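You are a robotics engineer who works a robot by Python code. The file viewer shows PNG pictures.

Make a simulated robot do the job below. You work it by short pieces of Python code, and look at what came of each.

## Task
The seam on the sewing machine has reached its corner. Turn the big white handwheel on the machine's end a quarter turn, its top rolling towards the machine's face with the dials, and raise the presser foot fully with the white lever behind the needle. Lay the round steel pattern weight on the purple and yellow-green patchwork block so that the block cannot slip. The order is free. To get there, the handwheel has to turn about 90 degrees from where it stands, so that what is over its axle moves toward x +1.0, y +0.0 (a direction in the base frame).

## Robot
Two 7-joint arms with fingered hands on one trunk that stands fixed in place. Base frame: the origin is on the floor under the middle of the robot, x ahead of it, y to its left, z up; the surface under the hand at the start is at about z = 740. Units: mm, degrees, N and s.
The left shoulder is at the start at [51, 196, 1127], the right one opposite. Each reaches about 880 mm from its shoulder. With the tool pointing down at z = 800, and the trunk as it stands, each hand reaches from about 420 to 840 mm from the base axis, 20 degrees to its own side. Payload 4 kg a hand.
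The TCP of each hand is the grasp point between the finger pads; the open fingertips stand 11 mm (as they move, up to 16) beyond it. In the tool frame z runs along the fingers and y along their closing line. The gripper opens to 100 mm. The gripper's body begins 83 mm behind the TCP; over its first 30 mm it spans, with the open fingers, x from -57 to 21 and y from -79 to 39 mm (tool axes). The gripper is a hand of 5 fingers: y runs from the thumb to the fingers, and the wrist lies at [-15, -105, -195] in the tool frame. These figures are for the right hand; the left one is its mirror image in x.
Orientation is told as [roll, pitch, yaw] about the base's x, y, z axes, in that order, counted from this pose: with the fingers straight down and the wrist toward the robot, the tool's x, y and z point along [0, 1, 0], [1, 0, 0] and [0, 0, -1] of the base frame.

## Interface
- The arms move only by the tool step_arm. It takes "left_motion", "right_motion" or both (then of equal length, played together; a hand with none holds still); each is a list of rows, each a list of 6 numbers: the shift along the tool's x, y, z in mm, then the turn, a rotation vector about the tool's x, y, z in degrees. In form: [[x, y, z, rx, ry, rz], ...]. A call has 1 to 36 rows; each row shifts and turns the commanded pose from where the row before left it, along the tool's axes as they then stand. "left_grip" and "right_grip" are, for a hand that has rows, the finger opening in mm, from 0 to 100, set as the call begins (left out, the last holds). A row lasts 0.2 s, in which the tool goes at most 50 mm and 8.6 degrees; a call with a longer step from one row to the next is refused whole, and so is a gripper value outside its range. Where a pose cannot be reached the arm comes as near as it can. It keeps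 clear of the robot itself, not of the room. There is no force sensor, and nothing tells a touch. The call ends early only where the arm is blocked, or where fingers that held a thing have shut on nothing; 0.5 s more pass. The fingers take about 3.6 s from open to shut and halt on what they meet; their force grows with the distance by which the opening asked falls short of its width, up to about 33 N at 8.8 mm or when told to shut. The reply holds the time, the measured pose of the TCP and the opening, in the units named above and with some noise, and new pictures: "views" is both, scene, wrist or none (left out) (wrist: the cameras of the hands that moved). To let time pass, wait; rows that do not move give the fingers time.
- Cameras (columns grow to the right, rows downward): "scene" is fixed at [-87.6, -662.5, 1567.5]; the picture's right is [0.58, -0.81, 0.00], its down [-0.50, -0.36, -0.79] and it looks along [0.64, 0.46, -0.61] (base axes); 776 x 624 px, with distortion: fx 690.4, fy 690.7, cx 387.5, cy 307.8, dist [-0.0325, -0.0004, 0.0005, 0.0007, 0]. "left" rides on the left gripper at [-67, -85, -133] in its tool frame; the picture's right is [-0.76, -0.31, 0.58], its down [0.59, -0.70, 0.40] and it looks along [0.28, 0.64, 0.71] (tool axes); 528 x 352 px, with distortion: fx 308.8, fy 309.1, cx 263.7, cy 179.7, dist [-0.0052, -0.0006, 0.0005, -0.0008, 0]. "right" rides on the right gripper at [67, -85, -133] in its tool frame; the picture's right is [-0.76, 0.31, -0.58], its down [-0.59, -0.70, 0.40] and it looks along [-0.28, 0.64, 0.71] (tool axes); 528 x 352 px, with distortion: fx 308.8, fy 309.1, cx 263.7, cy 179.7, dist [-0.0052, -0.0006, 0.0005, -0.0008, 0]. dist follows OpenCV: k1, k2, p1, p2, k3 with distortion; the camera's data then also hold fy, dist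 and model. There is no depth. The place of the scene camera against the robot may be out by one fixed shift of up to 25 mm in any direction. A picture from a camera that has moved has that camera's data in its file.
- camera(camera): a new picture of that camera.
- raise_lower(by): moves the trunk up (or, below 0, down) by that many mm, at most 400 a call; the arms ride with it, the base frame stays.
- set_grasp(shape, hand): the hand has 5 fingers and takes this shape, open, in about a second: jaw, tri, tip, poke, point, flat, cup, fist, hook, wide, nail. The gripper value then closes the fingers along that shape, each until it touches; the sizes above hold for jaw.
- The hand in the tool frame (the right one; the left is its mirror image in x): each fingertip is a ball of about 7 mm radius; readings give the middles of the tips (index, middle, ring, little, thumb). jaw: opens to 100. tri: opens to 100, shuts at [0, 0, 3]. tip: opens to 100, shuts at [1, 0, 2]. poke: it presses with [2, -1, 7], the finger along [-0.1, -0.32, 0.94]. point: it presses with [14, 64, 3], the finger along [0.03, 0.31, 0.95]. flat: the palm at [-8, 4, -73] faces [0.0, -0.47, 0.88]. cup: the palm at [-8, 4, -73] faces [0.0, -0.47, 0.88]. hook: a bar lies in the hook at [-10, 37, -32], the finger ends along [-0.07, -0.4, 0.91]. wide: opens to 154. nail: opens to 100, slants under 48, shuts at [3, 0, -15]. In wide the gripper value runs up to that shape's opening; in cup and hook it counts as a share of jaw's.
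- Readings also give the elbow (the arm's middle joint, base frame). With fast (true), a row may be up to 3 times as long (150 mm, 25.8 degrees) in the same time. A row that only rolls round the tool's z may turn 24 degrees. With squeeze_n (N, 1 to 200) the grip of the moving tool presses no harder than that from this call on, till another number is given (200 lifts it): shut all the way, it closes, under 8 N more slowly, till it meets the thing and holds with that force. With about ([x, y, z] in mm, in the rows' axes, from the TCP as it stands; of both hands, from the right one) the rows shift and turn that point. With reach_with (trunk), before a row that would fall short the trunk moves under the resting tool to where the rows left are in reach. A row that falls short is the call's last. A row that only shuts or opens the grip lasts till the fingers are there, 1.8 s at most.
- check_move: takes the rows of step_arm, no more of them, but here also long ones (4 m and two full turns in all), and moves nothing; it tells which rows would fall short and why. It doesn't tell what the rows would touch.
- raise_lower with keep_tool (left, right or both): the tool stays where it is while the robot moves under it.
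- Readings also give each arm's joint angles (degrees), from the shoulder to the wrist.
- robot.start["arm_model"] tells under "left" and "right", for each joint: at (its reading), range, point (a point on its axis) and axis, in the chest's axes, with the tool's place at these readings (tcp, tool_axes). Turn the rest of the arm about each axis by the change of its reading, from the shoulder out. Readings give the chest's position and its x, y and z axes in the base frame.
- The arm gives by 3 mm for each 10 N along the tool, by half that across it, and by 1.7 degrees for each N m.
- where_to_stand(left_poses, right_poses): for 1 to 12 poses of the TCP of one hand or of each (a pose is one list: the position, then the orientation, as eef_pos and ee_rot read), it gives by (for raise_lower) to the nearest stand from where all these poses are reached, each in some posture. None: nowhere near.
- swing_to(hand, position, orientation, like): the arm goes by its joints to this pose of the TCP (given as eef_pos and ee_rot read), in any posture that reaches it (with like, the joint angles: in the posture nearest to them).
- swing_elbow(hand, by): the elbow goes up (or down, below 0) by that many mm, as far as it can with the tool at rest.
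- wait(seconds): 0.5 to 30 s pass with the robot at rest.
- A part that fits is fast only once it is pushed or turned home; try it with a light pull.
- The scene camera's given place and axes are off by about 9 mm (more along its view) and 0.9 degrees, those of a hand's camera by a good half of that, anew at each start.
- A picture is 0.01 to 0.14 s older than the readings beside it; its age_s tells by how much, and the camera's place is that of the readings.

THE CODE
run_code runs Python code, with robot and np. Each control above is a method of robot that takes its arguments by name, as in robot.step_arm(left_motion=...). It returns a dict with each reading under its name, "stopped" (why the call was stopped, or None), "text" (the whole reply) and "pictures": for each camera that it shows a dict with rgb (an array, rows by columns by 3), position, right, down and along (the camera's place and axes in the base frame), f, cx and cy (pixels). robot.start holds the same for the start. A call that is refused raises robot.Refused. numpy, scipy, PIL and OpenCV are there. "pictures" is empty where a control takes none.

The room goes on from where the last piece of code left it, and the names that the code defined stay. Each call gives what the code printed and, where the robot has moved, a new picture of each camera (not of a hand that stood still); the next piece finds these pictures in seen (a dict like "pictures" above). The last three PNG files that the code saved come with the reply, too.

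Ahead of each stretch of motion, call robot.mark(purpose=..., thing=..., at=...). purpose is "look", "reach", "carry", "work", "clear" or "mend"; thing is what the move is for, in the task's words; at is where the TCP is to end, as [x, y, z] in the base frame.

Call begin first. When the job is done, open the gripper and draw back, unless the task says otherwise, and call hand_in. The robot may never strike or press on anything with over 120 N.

Request:
begin()

```text
The code runs in /workdir/runs/start0.
time: 0.0
left_eef_pos: [542.0, 47.2, 1138.5]
left_ee_rot: [0.0, 0.0, 0.1]
left_finger_gap: 99.7
left_shape: jaw
left_fingertips: [[-6.0, 55.5, -0.1], [10.9, 56.7, 4.5], [28.1, 57.6, -0.5], [43.1, 53.9, -21.9], [-1.0, -58.5, 2.3]]
left_joint angles: [94.5, 22.7, -51.5, 103.4, 57.4, -115.2, 61.1]
left_elbow: [377.6, 307.0, 1136.8]
right_eef_pos: [379.0, -416.9, 1117.3]
right_ee_rot: [0.0, 0.0, 0.0]
right_finger_gap: 99.7
right_shape: jaw
right_fingertips: [[6.7, 54.7, 0.5], [-10.8, 57.3, 3.6], [-27.2, 57.2, 0.1], [-42.9, 53.1, -21.0], [0.5, -58.0, 2.7]]
right_joint angles: [44.8, 122.7, -23.1, 122.1, 110.8, -57.3, 18.5]
right_elbow: [-34.2, -493.8, 1281.2]
trunk travel left (down, up): [-326.0, 420.0]
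chest position: [31.7, 0.0, 1128.6]
chest axes: [[0.9947, 0.0005, -0.1026], [-0.0005, 1.0, 0.0001], [0.1026, -0.0001, 0.9947]]
at 0 s; pictures: scene, right, left
```

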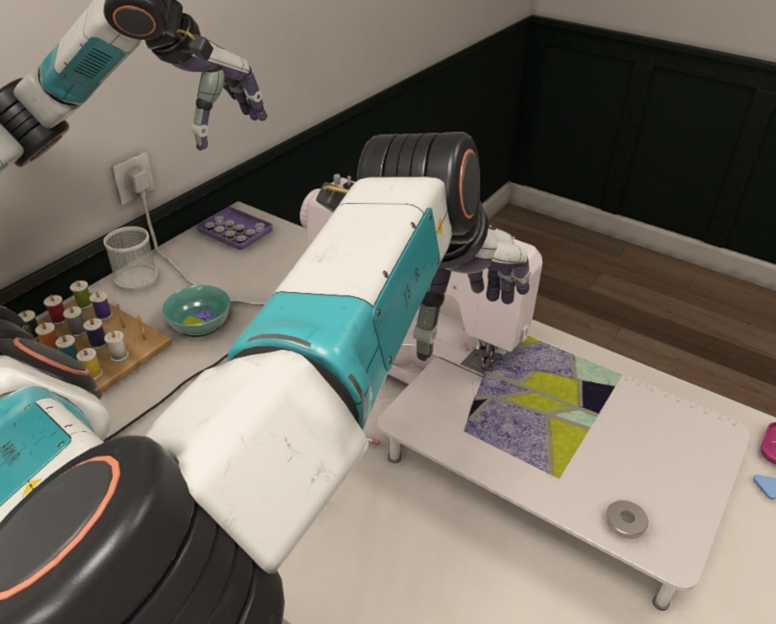

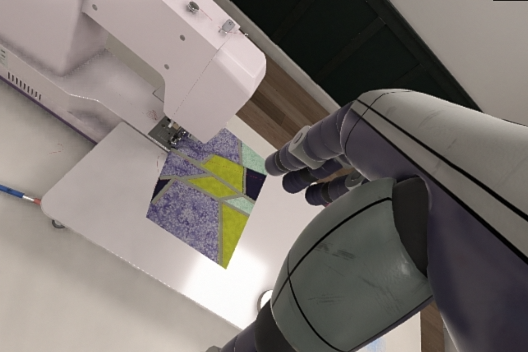

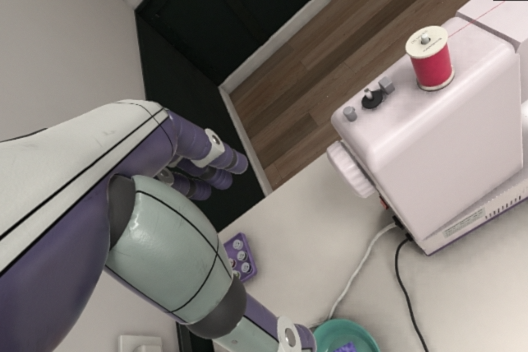

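```python
import numpy as np, cv2
from PIL import Image
from scipy.spatial.transform import Rotation as Rot
S=robot.start
print(S.keys())
for k,p in S['pictures'].items():
    print(k,{a:(b if a!='rgb' else b.shape) for a,b in p.items()})
print(S['arm_model'])
def up(p,name,box=None,s=3):
    im=Image.fromarray(np.asarray(p['rgb']).astype(np.uint8))
    if box: im=im.crop(box)
    im=im.resize((im.width*s,im.height*s),Image.LANCZOS); im.save(name)
up(S['pictures']['scene'],'s.png',s=2)
up(S['pictures']['right'],'r.png',s=3)
up(S['pictures']['left'],'l.png',s=3)
```

```text
dict_keys(['stopped', 'text', 'time', 'left_eef_pos', 'left_ee_rot', 'left_finger_gap', 'left_shape', 'left_fingertips', 'left_joint angles', 'left_elbow', 'right_eef_pos', 'right_ee_rot', 'right_finger_gap', 'right_shape', 'right_fingertips', 'right_joint angles', 'right_elbow', 'trunk travel left (down, up)', 'chest position', 'chest axes', 'pictures', 'arm_model'])
scene {'position': array([ -87.6, -662.5, 1567.5]), 'right': array([ 0.5799, -0.8147,  0.    ]), 'down': array([-0.501 , -0.3566, -0.7885]), 'along': array([ 0.6424,  0.4573, -0.615 ]), 'f': 690.4, 'cx': 387.5, 'cy': 307.8, 'fy': 690.7, 'dist': array([-0.0325, -0.0004,  0.0005,  0.0007,  0.    ]), 'model': 'radial', 'age_s': 0.098, 'rgb': (624, 776, 3)}
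right {'position': array([ 294. , -349.2, 1250.4]), 'right': array([ 0.3078, -0.7566,  0.5769]), 'down': array([-0.7036, -0.5891, -0.3973]), 'along': array([ 0.6404, -0.2837, -0.7137]), 'f': 308.8, 'cx': 263.7, 'cy': 179.7, 'fy': 309.1, 'dist': array([-0.0052, -0.0006,  0.0005, -0.0008,  0.    ]), 'model': 'radial', 'age_s': 0.041, 'rgb': (352, 528, 3)}
left {'position': array([ 457.7,  -19. , 1271.7]), 'right': array([-0.308 , -0.7563, -0.5771]), 'down': array([-0.7028,  0.5898, -0.3978]), 'along': array([ 0.6412,  0.283 , -0.7132]), 'f': 308.8, 'cx': 263.7, 'cy': 179.7, 'fy': 309.1, 'dist': array([-0.0052, -0.0006,  0.0005, -0.0008,  0.    ]), 'model': 'radial', 'age_s': 0.037, 'rgb': (352, 528, 3)}
{'left': {'at': [94.51, 22.66, -51.55, 103.41, 57.42, -115.17, 61.1], 'range': [[-66.0, 170.0], [-23.0, 147.0], [-147.0, 147.0], [2.0, 144.0], [-164.0, 164.0], [-115.0, 115.0], [-172.0, 172.0]], 'point': [[19.6, 125.3, 0.2], [19.6, 196.3, 0.2], [114.3, 236.0, 7.7], [342.9, 306.6, 44.8], [375.1, 232.6, 113.3], [381.9, 61.9, 244.6], [419.3, 61.9, 204.2]], 'axis': [[0.0, -1.0, 0.0001], [-0.0789, 0.0001, 0.9969], [-0.9199, -0.3853, -0.0728], [0.3007, -0.5739, -0.7617], [-0.0315, 0.7923, -0.6094], [-0.6413, -0.4836, -0.5957], [-0.6805, -0.0002, 0.7327]], 'slides': [False, False, False, False, False, False, False], 'tcp': [506.5, 46.9, 61.4], 'tool_axes': [[-0.0004, 1.0, -0.0001], [0.9947, 0.0004, 0.1025], [0.1025, 0.0, -0.9947]]}, 'right': {'at': [44.75, 122.68, -23.05, 122.09, 110.77, -57.31, 18.55], 'range': [[-66.0, 170.0], [-23.0, 147.0], [-147.0, 147.0], [2.0, 144.0], [-164.0, 164.0], [-115.0, 115.0], [-172.0, 172.0]], 'point': [[19.5, -125.1, 0.3], [19.5, -196.1, 0.3], [-19.6, -282.7, 39.7], [-84.0, -491.4, 144.4], [17.0, -489.3, 175.9], [222.1, -431.6, 207.7], [259.5, -431.6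, 167.4]], 'axis': [[0.0, -1.0, 0.0001], [-0.7099, -0.0001, -0.7043], [-0.3803, -0.8417, 0.3833], [-0.2676, 0.4969, 0.8255], [0.9521, 0.268, 0.1473], [0.2334, -0.948, 0.2166], [0.6806, 0.0001, -0.7327]], 'slides': [False, False, False, False, False, False, False], 'tcp': [346.7, -416.5, 24.5], 'tool_axes': [[-0.0003, 1.0, -0.0001], [0.9947, 0.0003, 0.1026], [0.1026, 0.0, -0.9947]]}}
at 0 s; pictures: s.png, r.png, l.png
```

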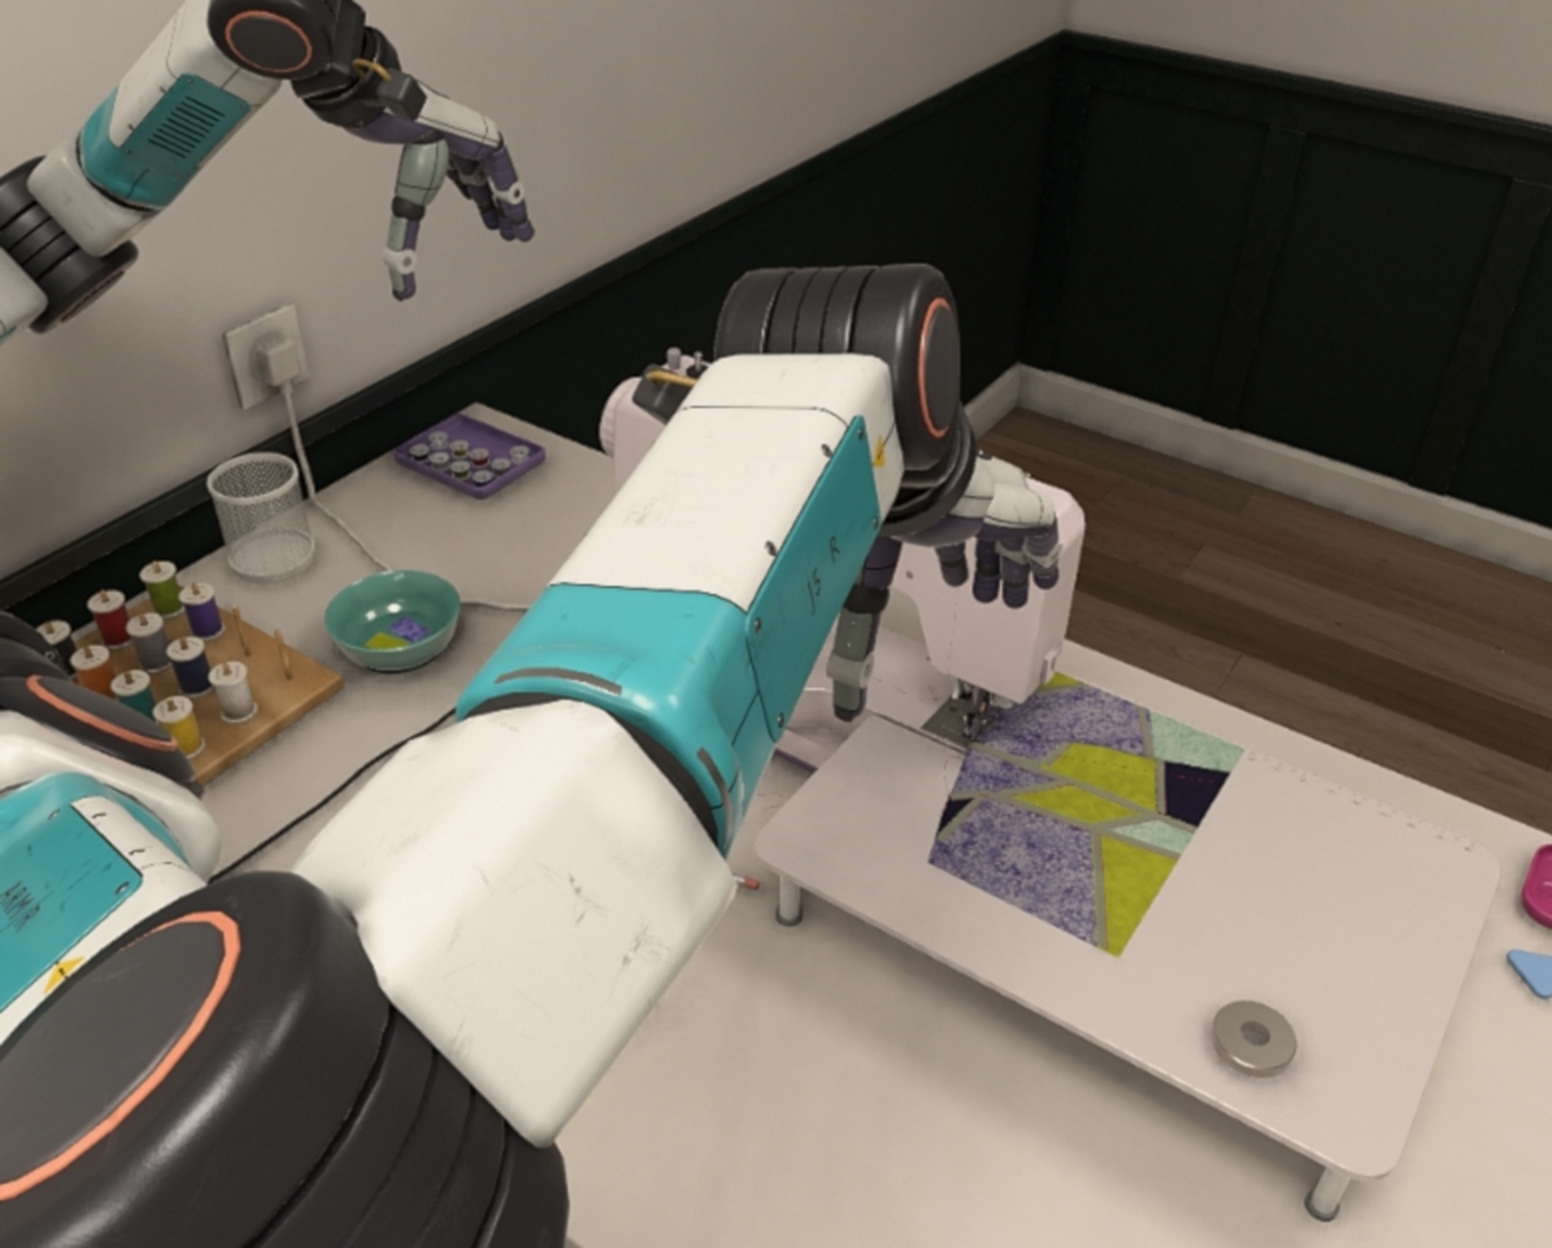

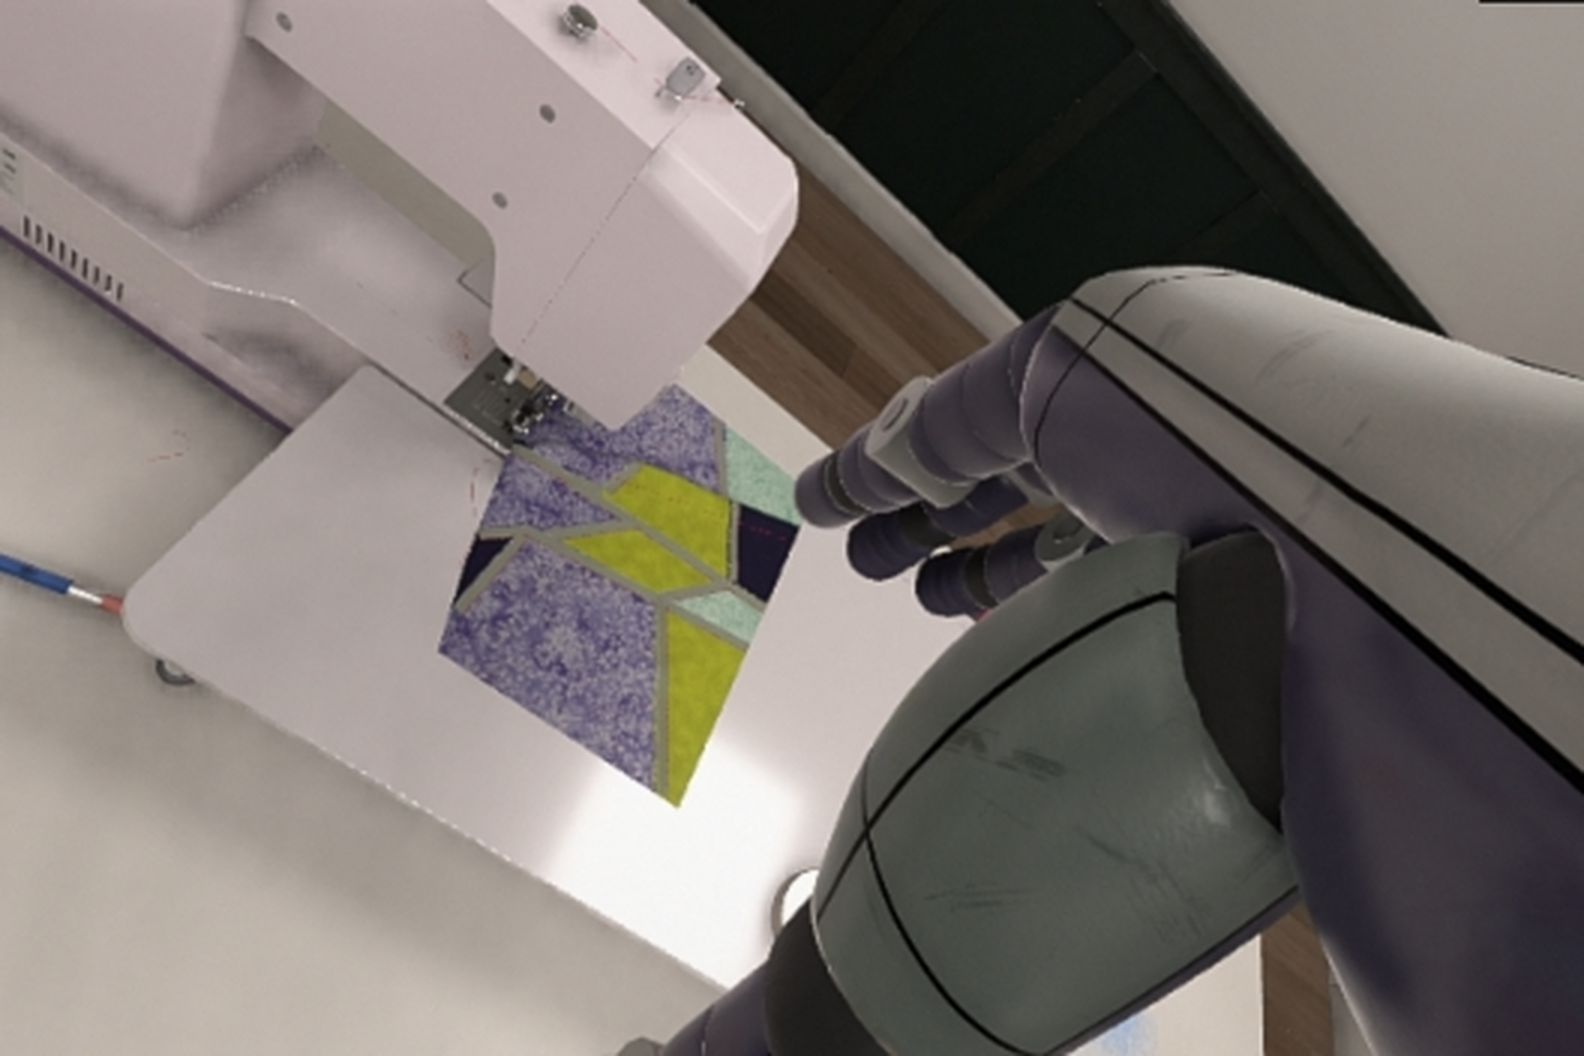

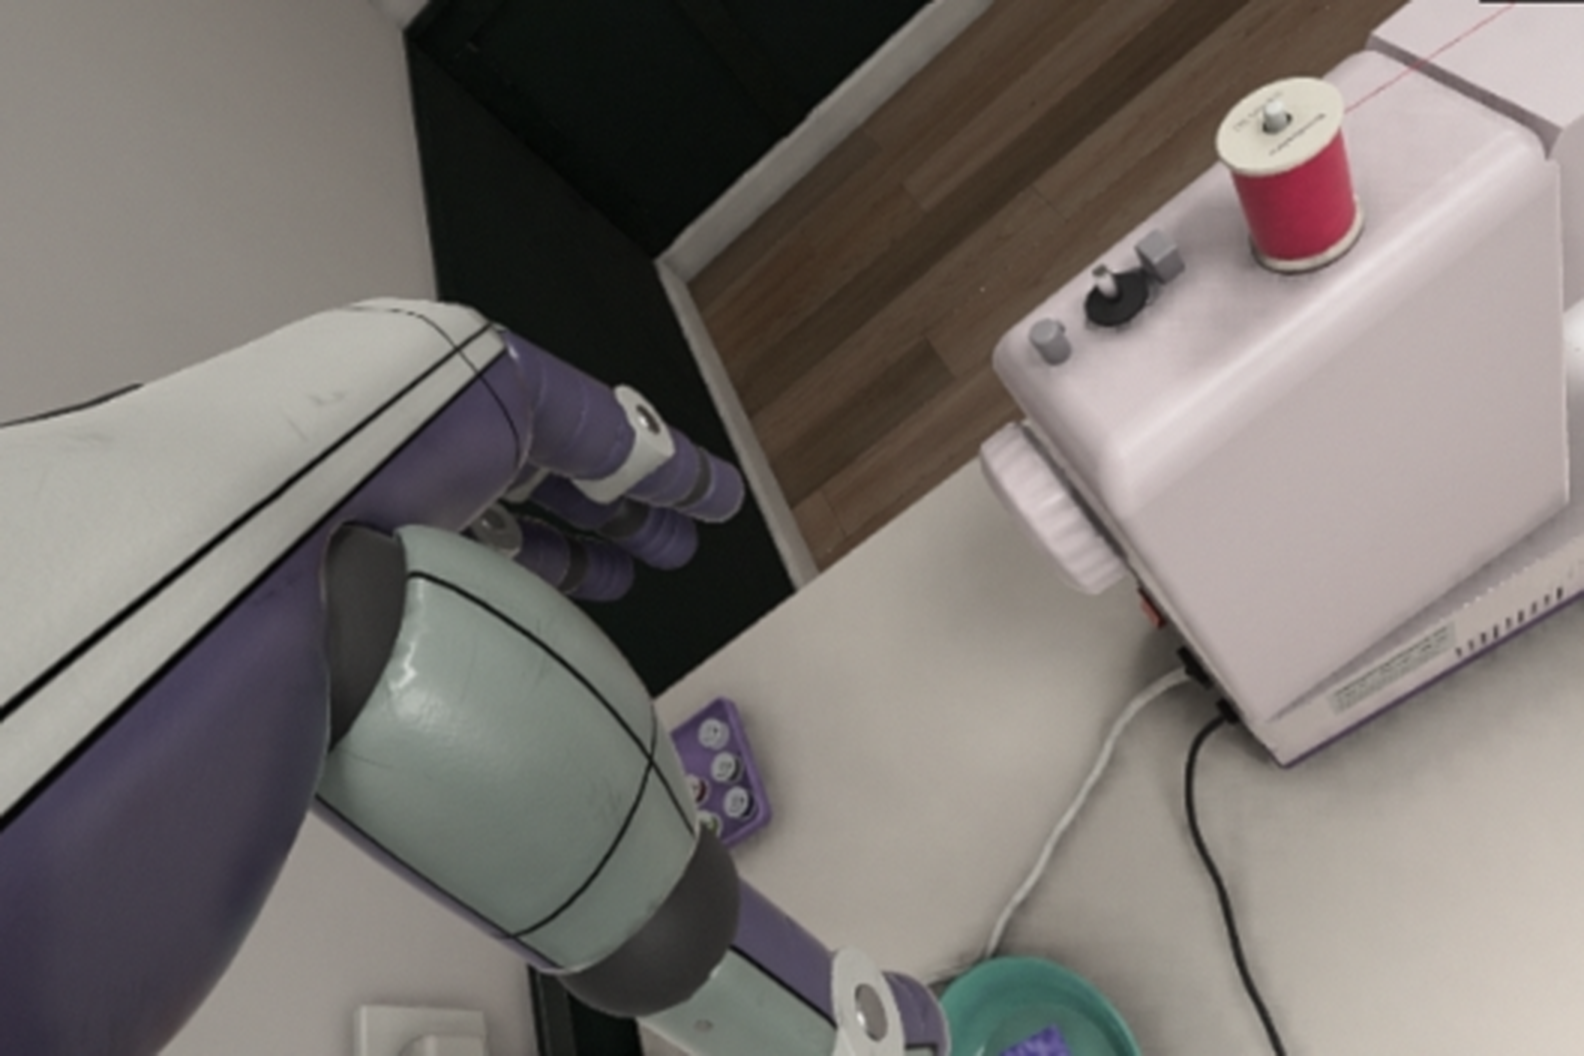

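```python
def ray(p,u,v):
    K=np.array([[p['f'],0,p['cx']],[0,p.get('fy',p['f']),p['cy']],[0,0,1.]])
    x,y=cv2.undistortPoints(np.array([[[u,v]]],float),K,np.array(p['dist'],float))[0,0]
    d=x*np.array(p['right'])+y*np.array(p['down'])+np.array(p['along'])
    return np.array(p['position'],float),d/np.linalg.norm(d)
def hit(p,u,v,val,ax=2):
    o,d=ray(p,u,v); return o+d*(val-o[ax])/d[ax]
def tri(*obs):
    A=np.zeros((3,3));b=np.zeros(3);rs=[]
    for p,u,v in obs:
        o,d=ray(p,u,v);M=np.eye(3)-np.outer(d,d);A+=M;b+=M@o;rs.append((o,M))
    X=np.linalg.solve(A,b)
    return X.round(1),[round(float(np.linalg.norm(M@(X-o))),1) for o,M in rs]
def proj(p,X):
    X=np.atleast_2d(np.array(X,float))-np.array(p['position'])
    C=np.stack([X@np.array(p['right']),X@np.array(p['down']),X@np.array(p['along'])],1)
    K=np.array([[p['f'],0,p['cx']],[0,p.get('fy',p['f']),p['cy']],[0,0,1.]])
    return cv2.projectPoints(C,np.zeros(3),np.zeros(3),K,np.array(p['dist'],float))[0][:,0]
np.set_printoptions(suppress=True,precision=2,linewidth=160)
s0,r0,l0=[S['pictures'][k] for k in('scene','right','left')]
def f(u,v,s): return ((u+.5)/s-.5,(v+.5)/s-.5)
for n,a,b in [('c1',(929,861),(439,652)),('c2',(1118,957),(678,807)),('c3 dark',(1165,762),(739,504)),('yel',(1073,743),(640,464)),('ext corner',(874,714),(365,366)),('head bottom',(1020,702),(612,430)),('plate',(922,728),(444,402)),('foot',(789,915),(175,668)),('screw',(909,575),(500,200))]:
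    print(n,tri((s0,*f(*a,2)),(r0,*f(*b,3))))
print('knob',tri((s0,*f(674,352,2)),(l0,*f(1046,332,3))))
print('pin',tri((s0,*f(698,353,2)),(l0,*f(1100,270,3))))
print('bob',tri((s0,*f(519,452,2)),(l0,*f(712,732,3))))
print('base corner',hit(l0,*f(1285,768,3),740))
up(s0,'s.png',(420,260,600,420),7)
up(r0,'r.png',(120,70,260,180),9)
up(s0,'s2.png',(280,160,380,250),10)
```

```text
c1 (array([ 469.9, -380.2,  874.9]), [9.2, 9.2])
c2 (array([ 478.8, -513.2,  859.2]), [11.2, 11.2])
c3 dark (array([ 656.7, -470.5,  860.8]), [12.5, 12.5])
yel (array([ 628.1, -408.8,  868.9]), [12.6, 12.6])
ext corner (array([ 551.6, -284.5,  894.8]), [9.6, 9.6])
head bottom (array([ 585.8, -381.2,  925.8]), [11.9, 11.9])
plate (array([ 569.4, -315.9,  883.5]), [9.4, 9.4])
foot (array([ 426.8, -300.5,  811.8]), [6.0, 6.0])
screw (array([ 576.6, -293.1, 1001.8]), [11.8, 11.8])
knob (array([ 650.7,  -35.9, 1068.6]), [5.8, 5.8])
pin (array([ 653.8,  -57.1, 1072.2]), [6.2, 6.2])
bob (array([767. , 266.6, 822.9]), [5.5, 5.5])
base corner [602.04  -7.31 740.  ]
at 0 s; pictures: s.png, r.png, s2.png
```

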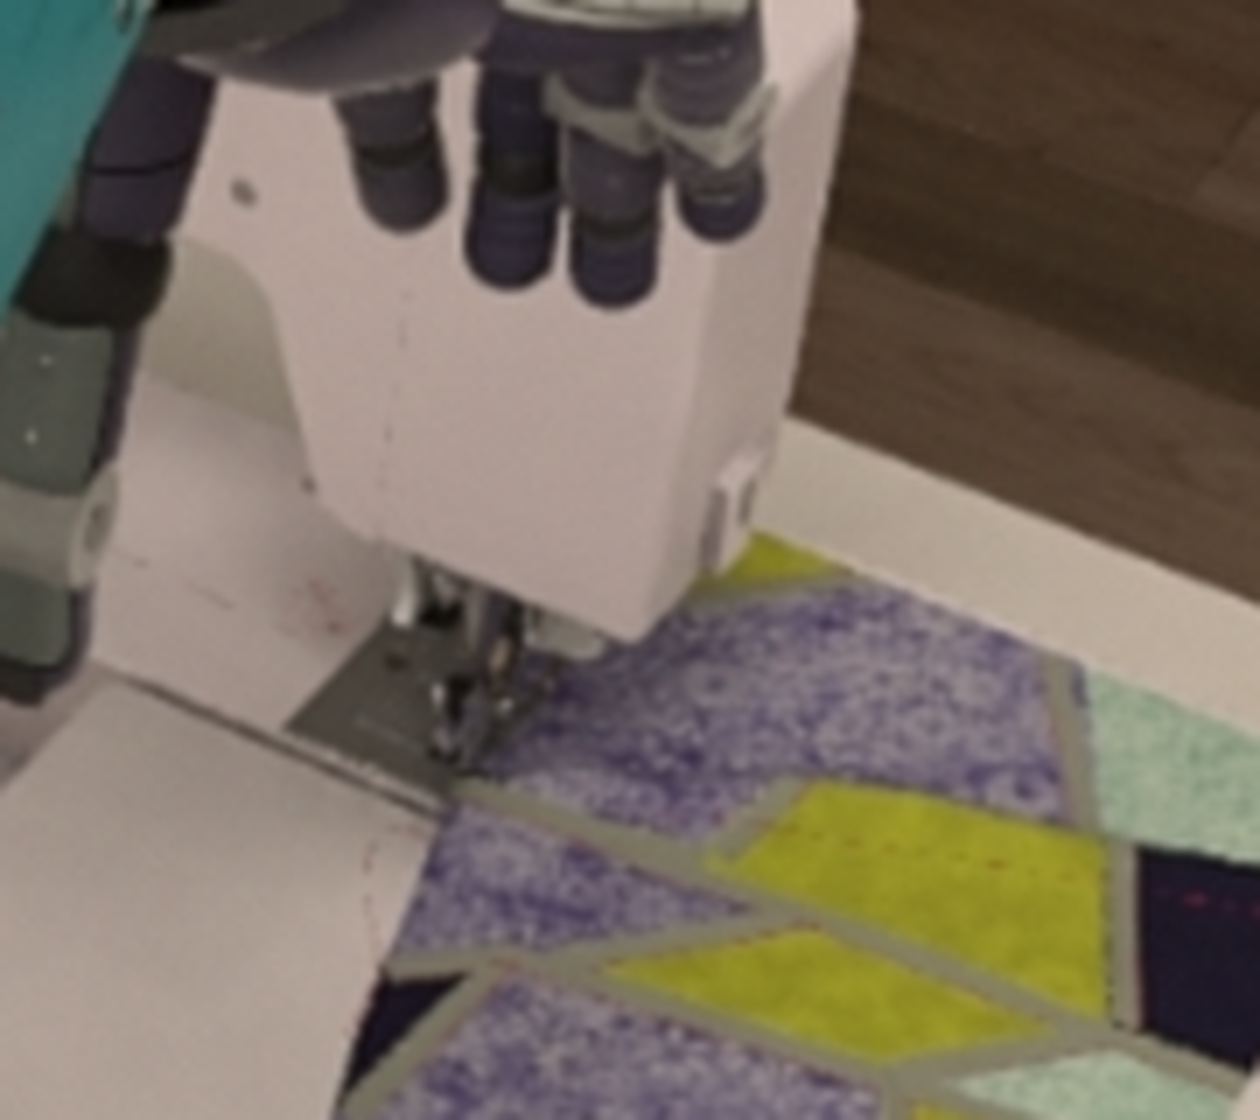

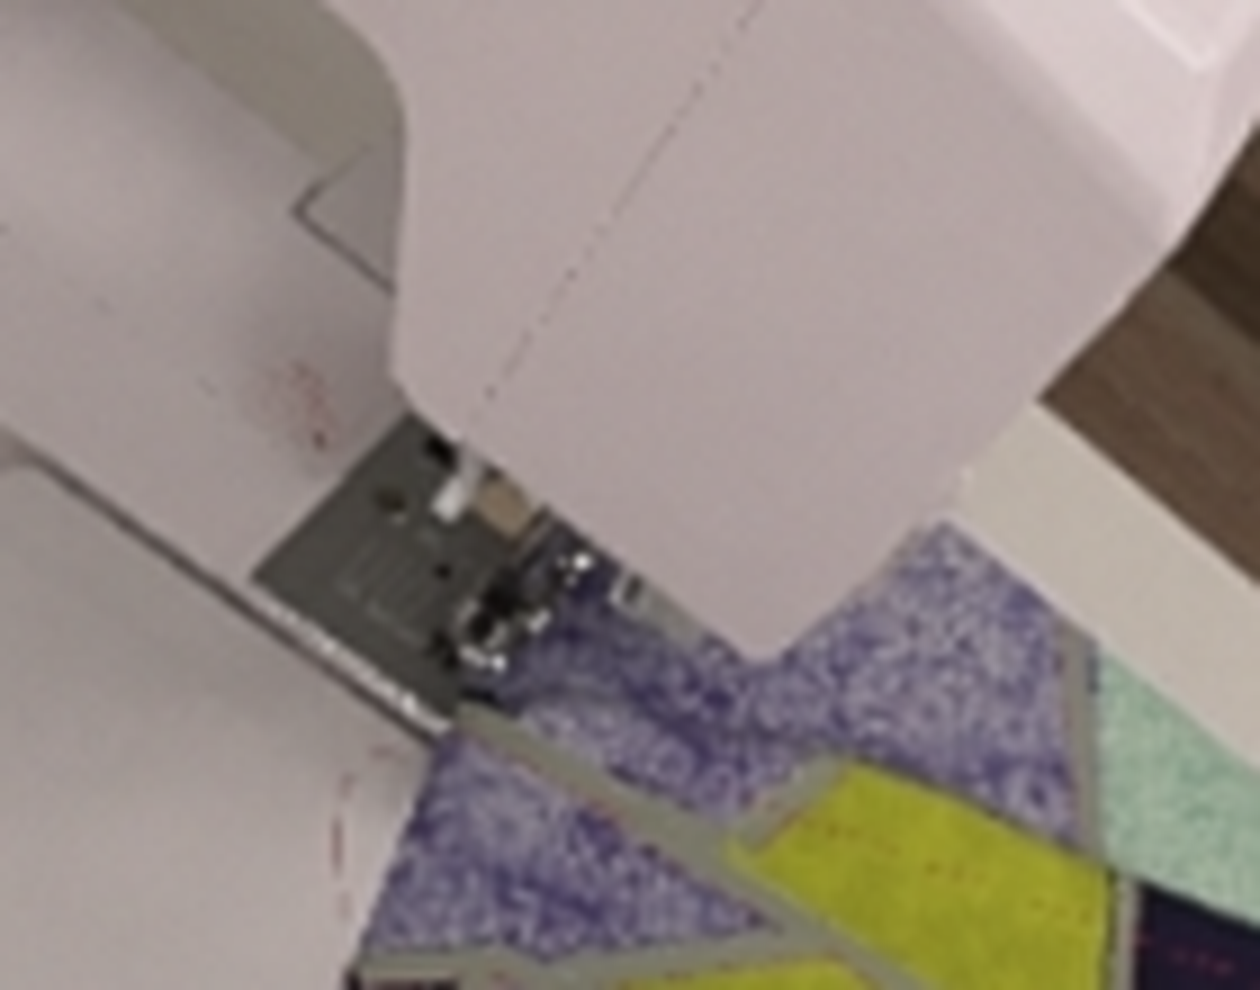

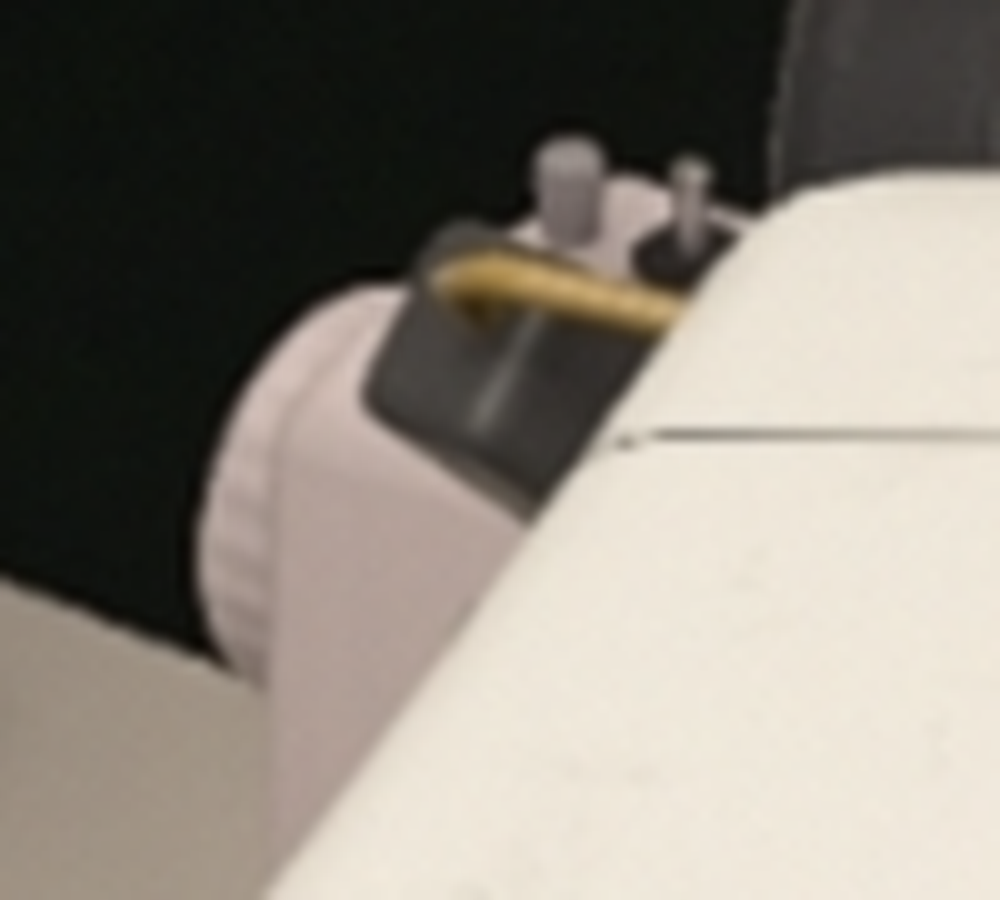

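```python
from PIL import ImageDraw
R0=np.array([[0,1,0],[1,0,0],[0,0,-1.]]).T
def Rof(rpy): return Rot.from_euler('xyz',rpy,degrees=True).as_matrix()@R0
def rpyof(R): return Rot.from_matrix(R@R0.T).as_euler('xyz',degrees=True)
def pose(r,h): return np.array(r[h+'_eef_pos'],float),Rof(r[h+'_ee_rot'])
def tips(r,h):
    p,R=pose(r,h); return p+np.array(r[h+'_fingertips'])@R.T
def view(p,name,box=None,s=3,pts=None,grid=None,lines=None,gamma=1):
    a=np.asarray(p['rgb']).astype(np.uint8)
    if gamma!=1: a=(255*(a/255.)**gamma).astype(np.uint8)
    im=Image.fromarray(a)
    box=box or (0,0,im.width,im.height)
    im=im.crop(box); im=im.resize((im.width*s,im.height*s),Image.BICUBIC)
    d=ImageDraw.Draw(im)
    T=lambda u,v:((u-box[0]+.5)*s,(v-box[1]+.5)*s)
    if grid:
        for u in range(-(-box[0]//grid)*grid,box[2],grid):
            x,_=T(u,0); d.line([x,0,x,8],fill='yellow'); d.text((x+2,8),str(u),fill='yellow')
            for v in range(-(-box[1]//grid)*grid,box[3],grid):
                x,y=T(u,v); d.ellipse([x-1,y-1,x+1,y+1],fill='cyan')
        for v in range(-(-box[1]//grid)*grid,box[3],grid):
            _,y=T(0,v); d.line([0,y,8,y],fill='yellow'); d.text((10,y-5),str(v),fill='yellow')
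    if pts is not None:
        for i,(u,v) in enumerate(proj(p,pts)):
            x,y=T(u,v); d.ellipse([x-3,y-3,x+3,y+3],outline='red'); d.text((x+4,y),str(i),fill='red')
    if lines is not None:
        for L in lines:
            d.line([T(u,v) for u,v in proj(p,L)],fill='lime')
    if name: im.save(name)
    return im
def cat(ims,name):
    W=sum(i.width for i in ims);H=max(i.height for i in ims);o=Image.new('RGB',(W,H));x=0
    for i in ims:o.paste(i,(x,0));x+=i.width
    o.save(name)
cat([view(s0,None,(180,70,280,160),8,tips(S,'left'),10,gamma=.6),view(s0,None,(405,260,540,370),7,tips(S,'right'),10,gamma=.6)],'a.png')
cat([view(r0,None,(250,130,350,220),8,tips(S,'right'),10,gamma=.6),view(l0,None,(170,130,270,220),8,tips(S,'left'),10,gamma=.6)],'b.png')
```

```text
at 0 s; pictures: a.png, b.png
```

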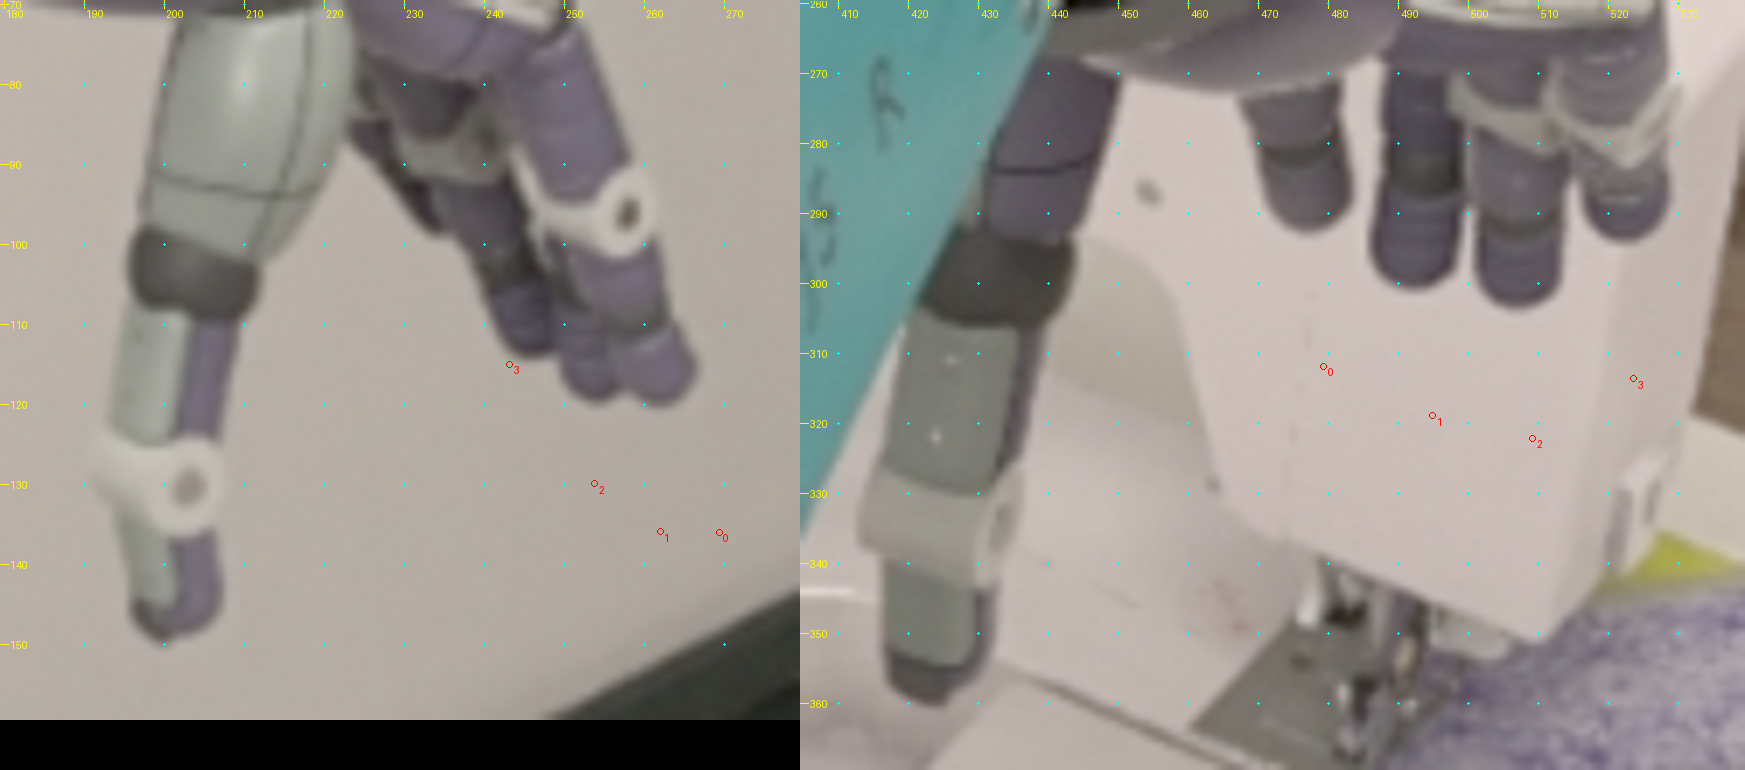

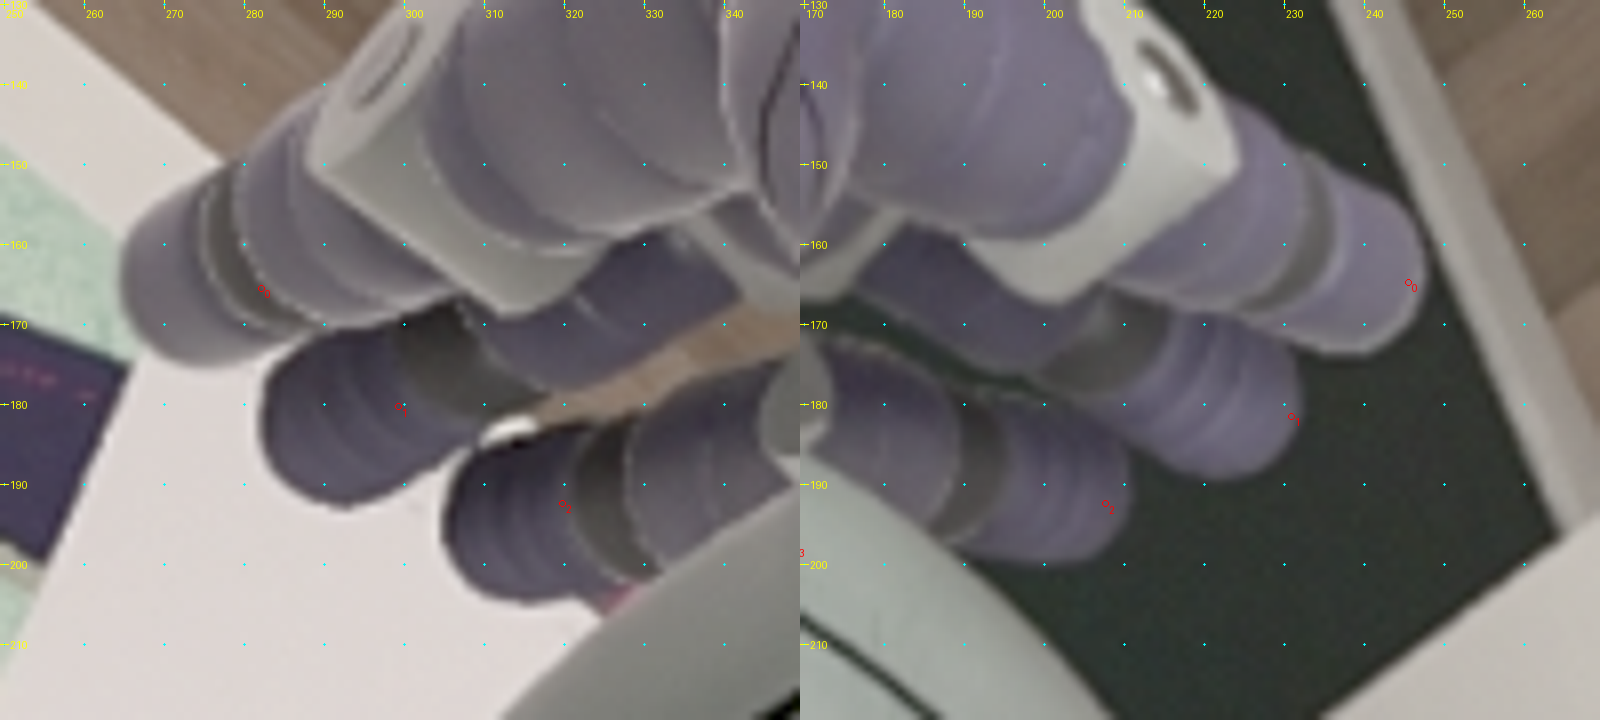

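```python
from scipy.optimize import least_squares
PIC={'s0':('scene',s0),'r0':('right',r0),'l0':('left',l0)}
CAL={k:np.zeros(6) for k in('scene','right','left')}
def corr(p,c):
    A=np.stack([p['right'],p['down'],p['along']],1).astype(float)
    U,_,Vt=np.linalg.svd(A);A=U@Vt
    B=A@Rot.from_rotvec(np.radians(c[3:])).as_matrix()
    q=dict(p);q['position']=np.array(p['position'])+A@c[:3];q['right'],q['down'],q['along']=B.T
    return q
def C(n): k,p=PIC[n]; return corr(p,CAL[k])
KN=[] # pic, X, uv, sigma
tl,tr=tips(S,'left'),tips(S,'right')
for i,uv in {0:(262,115.5),1:(254,115.3),2:(245.5,109.5),4:(201.3,144)}.items():KN.append(('s0',tl[i],uv,1))
for i,uv in {0:(477.3,286.5),1:(492.3,294.7),2:(507,297.2),3:(522.5,288),4:(423.5,353)}.items():KN.append(('s0',tr[i],uv,1))
for i,uv in {0:(275.5,164),1:(292.7,182),2:(315,194.5)}.items():KN.append(('r0',tr[i],uv,1.2))
for i,uv in {0:(237,163.3),1:(221.7,179.2),2:(200.7,190.2)}.items():KN.append(('l0',tl[i],uv,1.2))
OB={}
for n,a,b in [('c1',(929,861),(439,652)),('c2',(1118,957),(678,807)),('c3',(1165,762),(739,504)),('yel',(1073,743),(640,464)),('ext',(874,714),(365,366)),('headb',(1020,702),(612,430)),('plate',(922,728),(444,402)),('foot',(789,915),(175,668)),('screw',(909,575),(500,200))]:
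    OB[n]={'s0':f(*a,2),'r0':f(*b,3)}
OB['knob']={'s0':f(674,351,2),'l0':f(1046,332,3)}
OB['pin']={'s0':f(698,353,2),'l0':f(1100,270,3)}
OB['bob']={'s0':f(519,452,2),'l0':f(712,732,3)}
OB['roomc']={'s0':f(1066,32,2),'l0':f(405,33,3)}
OB['skirt']={'s0':f(1021,365,2),'l0':f(657,261,3)}
PLANE=['c1','c2','c3','yel','ext','plate']
PT={}
def BA(verbose=True):
    names=[n for n in OB if len(OB[n])>=2]
    X0=[tri(*[(C(k),*uv) for k,uv in OB[n].items()])[0] for n in names]
    cams=['scene','right','left']
    x0=np.concatenate([CAL[c] for c in cams]+X0)
    def res(x,det=False):
        cal={c:x[6*i:6*i+6] for i,c in enumerate(cams)}
        P={n:corr(p,cal[k]) for n,(k,p) in PIC.items()}
        r=[cal['scene']/np.array([14,14,16,.6,.6,.6]),cal['right']/np.array([3,3,4,.35,.35,.35]),cal['left']/np.array([3,3,4,.35,.35,.35])]
        D={}
        for j,(k,X,uv,s) in enumerate(KN):
            e=(proj(P[k],X)[0]-uv); r.append(e/s); D[('kn',j,k)]=e
        X=x[18:].reshape(-1,3)
        for n,Xi in zip(names,X):
            for k,uv in OB[n].items():
                e=proj(P[k],Xi)[0]-uv; r.append(e/(.7 if k[0]=='s' else 1.)); D[(n,k)]=e
        z=np.array([X[names.index(n),2] for n in PLANE if n in names]); r.append((z-z.mean())/1.)
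        return D if det else np.concatenate(r)
    o=least_squares(res,x0,loss='soft_l1',x_scale='jac')
    for i,c in enumerate(cams):CAL[c]=o.x[6*i:6*i+6]
    sd=np.sqrt(np.diag(np.linalg.pinv(o.jac.T@o.jac)))[18:].reshape(-1,3)
    for n,X,s in zip(names,o.x[18:].reshape(-1,3),sd):
        PT[n]=X
        if verbose: print(n,X,s)
    print(CAL); print({k:v.round(1) for k,v in res(o.x,True).items() if np.abs(v).max()>1.5})
BA()
```

```text
c1 [ 489.51 -386.08  831.56] [3.58 1.72 5.45]
c2 [ 488.66 -524.66  831.36] [3.61 2.02 5.44]
c3 [ 672.37 -480.69  831.6 ] [5.67 2.23 5.56]
yel [ 651.28 -416.65  831.7 ] [5.45 2.   5.56]
ext [ 593.68 -277.78  831.57] [4.82 2.44 5.57]
headb [ 606.71 -387.9   891.11] [5.27 1.83 5.51]
plate [ 602.36 -315.7   831.52] [4.9  2.19 5.56]
foot [ 448.31 -299.64  756.23] [4.   2.52 7.16]
screw [ 606.38 -292.37  962.21] [6.48 2.9  5.76]
knob [ 664.82  -39.95 1036.62] [2.69 2.05 2.36]
pin [ 666.09  -63.29 1041.83] [2.69 2.07 2.31]
bob [804.03 297.2  757.04] [8.08 8.17 8.16]
roomc [2535.78  475.98  781.48] [65.96 27.45 21.68]
skirt [2505.99  472.25   69.03] [79.61 33.55 46.59]
{'scene': array([-2.09, 20.65, 15.98, -0.32,  0.52,  0.29]), 'right': array([ 3.72, -0.38, 11.46,  0.04,  0.41, -0.16]), 'left': array([ 3.54, -0.63, -1.27, -0.57,  0.57,  0.06])}
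{('kn', 8, 's0'): array([-0.3, -1.7])}
at 0 s; pictures: none, as the robot has not moved
```

```python
view(C('s0'),'a.png',(595,490,660,550),14,grid=5)
view(C('l0'),'b.png',(310,110,420,220),10,grid=5)
print('lever?',tri((C('s0'),477,348),(C('r0'),169.3,126)))
print('white2',tri((C('s0'),495.5,349),(C('r0'),188.5,136)))
print('headcorner',tri((C('s0'),473.5,336.5),(C('r0'),170.5,118)))
for n,uv in dict(c4=(1245,749),c5=(1055,672),e1=(760,850),e2=(1385,1175),e3=(1497,865),w=(1255,1033)).items(): print(n,hit(C('s0'),*f(*uv,2),831 if n!='w' else 843))
print('base',hit(C('l0'),*f(1285,768,3),745),hit(C('l0'),*f(1583,600,3),745),hit(C('r0'),*f(0,237,3),745),hit(C('r0'),*f(285,435,3),745))
print('bowl',hit(C('s0'),196,304,795),'wall',hit(C('s0'),237,201,745))
```

```text
lever? (array([ 614. , -334.3,  864.4]), [0.7, 0.7])
white2 (array([ 608.6, -365.1,  881. ]), [0.4, 0.4])
headcorner (array([ 606.7, -330. ,  889.5]), [0.4, 0.4])
c4 [ 719.87 -524.13  831.  ]
c5 [ 718.83 -369.18  831.  ]
e1 [ 432.6 -286.1  831. ]
e2 [ 434.4  -708.71  831.  ]
e3 [ 707.98 -706.8   831.  ]
w [ 473.57 -617.28  843.  ]
base [591.29 -12.42 745.  ] [ 589.89 -163.51  745.  ] [586.12 -99.91 745.  ] [ 585.01 -258.17  745.  ]
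bowl [503.6  161.52 795.  ] wall [868.29 430.35 745.  ]
at 0 s; pictures: a.png, b.png
```

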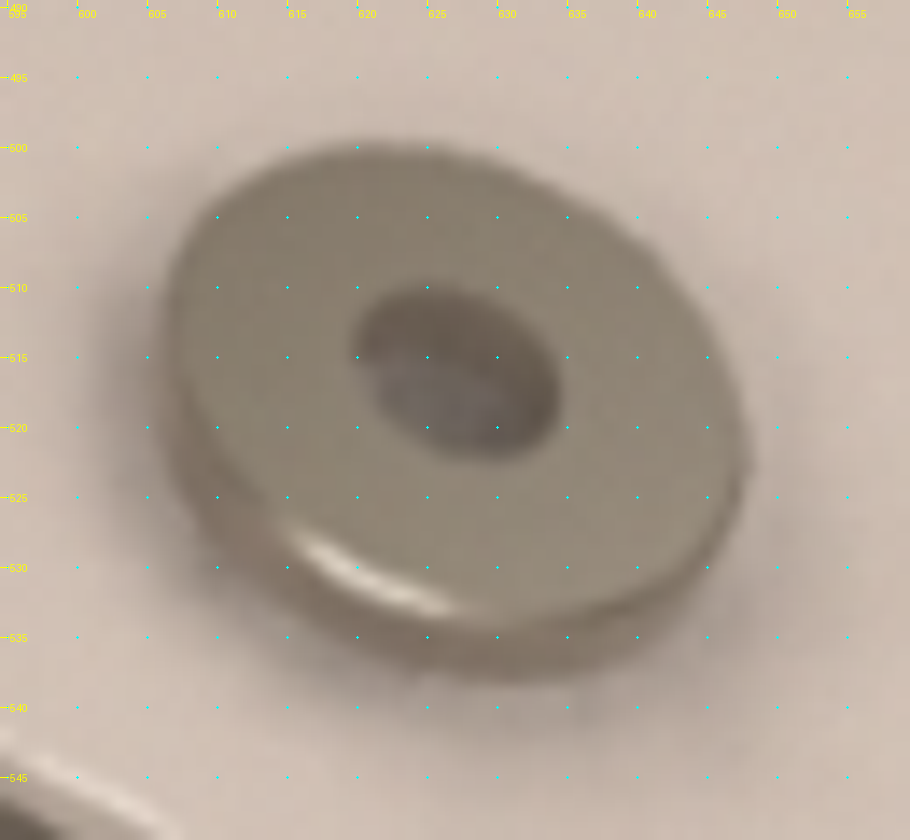

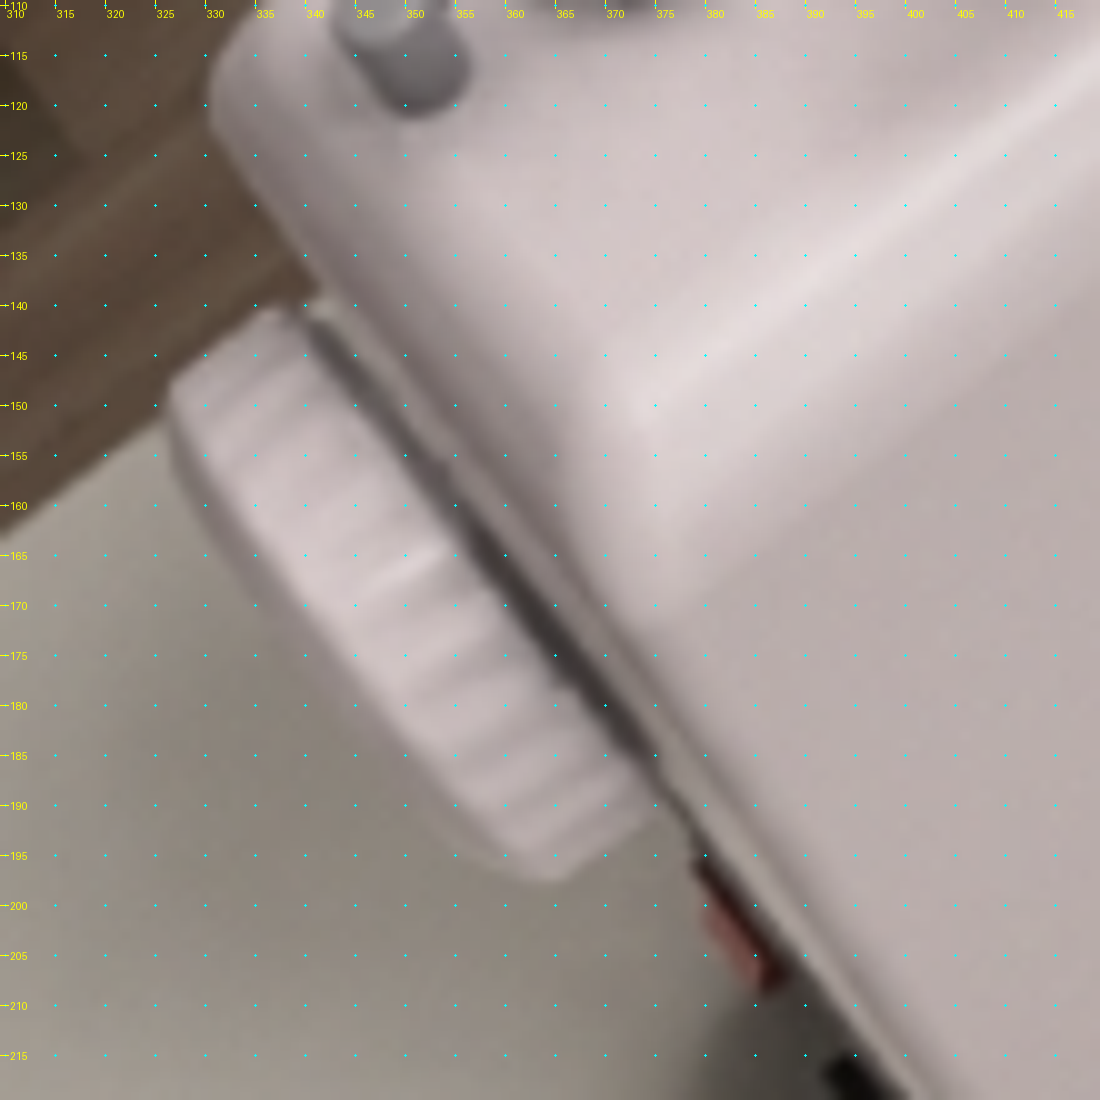

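```python
def fitc(P):
    P=np.array(P);A=np.c_[2*P,np.ones(len(P))];s=np.linalg.lstsq(A,(P**2).sum(1),rcond=None)[0];return s[:2],np.sqrt(s[2]+s[:2]@s[:2])
top=[(622,499.8),(630,501),(640,507),(646,515),(648,522),(645,529),(630,534.3),(619,531.5),(610,523),(606.5,513),(610,504.5),(615,501.3)]
print(fitc([hit(C('s0'),*u,840)[:2] for u in top]))
for z in(828,830,832): print(z,[hit(C('s0'),*u,z)[:2] for u in [(631,538.3),(620,536),(610,528.5)]])
print('right cam edge',[hit(C('r0'),*f(*u,3),840) for u in[(812,868),(785,885),(775,912)]])
for u in [(326.5,148),(336.5,140),(364,197.5),(374.5,191),(339,169),(355,162),(360,157),(331,120)]:
    o,d=ray(C('l0'),*u); print(u,np.degrees(np.arctan2(d[2],d[0])),hit(C('l0'),*u,655,0))
for u in [(316,188),(308,192.5),(302,202),(299.3,213),(300.5,223)]:
    print(u,hit(C('s0'),*u,8,1))
print(fitc([hit(C('s0'),*u,8,1)[[0,2]] for u in [(316,188),(308,192.5),(302,202),(299.3,213),(300.5,223)]]))
print(C('l0')['position'])
```

```text
(array([ 474.94, -617.11]), np.float64(24.090857898477346))
828 [array([ 458.48, -630.71]), array([ 454.11, -618.85]), array([ 457.23, -605.31])]
830 [array([ 456.95, -630.8 ]), array([ 452.58, -618.97]), array([ 455.7 , -605.46])]
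832 [array([ 455.41, -630.88]), array([ 451.06, -619.09]), array([ 454.17, -605.62])]
right cam edge [array([ 496.73, -603.6 ,  840.  ]), array([ 481.04, -591.38,  840.  ]), array([ 466.48, -590.78,  840.  ])]
(326.5, 148) -51.31101254911495 [ 655.     -1.7  1022.62]
(336.5, 140) -51.249699848704275 [ 655.    -14.19 1023.16]
(364, 197.5) -62.33974083466326 [655.     5.52 891.59]
(374.5, 191) -62.42229302895311 [655.   -10.17 890.26]
(339, 169) -55.699843537849084 [655.     3.65 979.44]
(355, 162) -56.35561700772031 [655.   -14.46 972.16]
(360, 157) -56.15566095343433 [655.   -21.97 974.4 ]
(331, 120) -47.81778840802866 [ 655.    -21.78 1051.47]
(316, 188) [668.78   8.   997.98]
(308, 192.5) [648.65   8.   998.78]
(302, 202) [632.67   8.   988.79]
(299.3, 213) [624.15   8.   972.57]
(300.5, 223) [624.91   8.   953.45]
(array([658.04, 964.88]), np.float64(34.928991321859705))
[ 456.24  -22.4  1270.81]
at 0 s; pictures: none, as the robot has not moved
```

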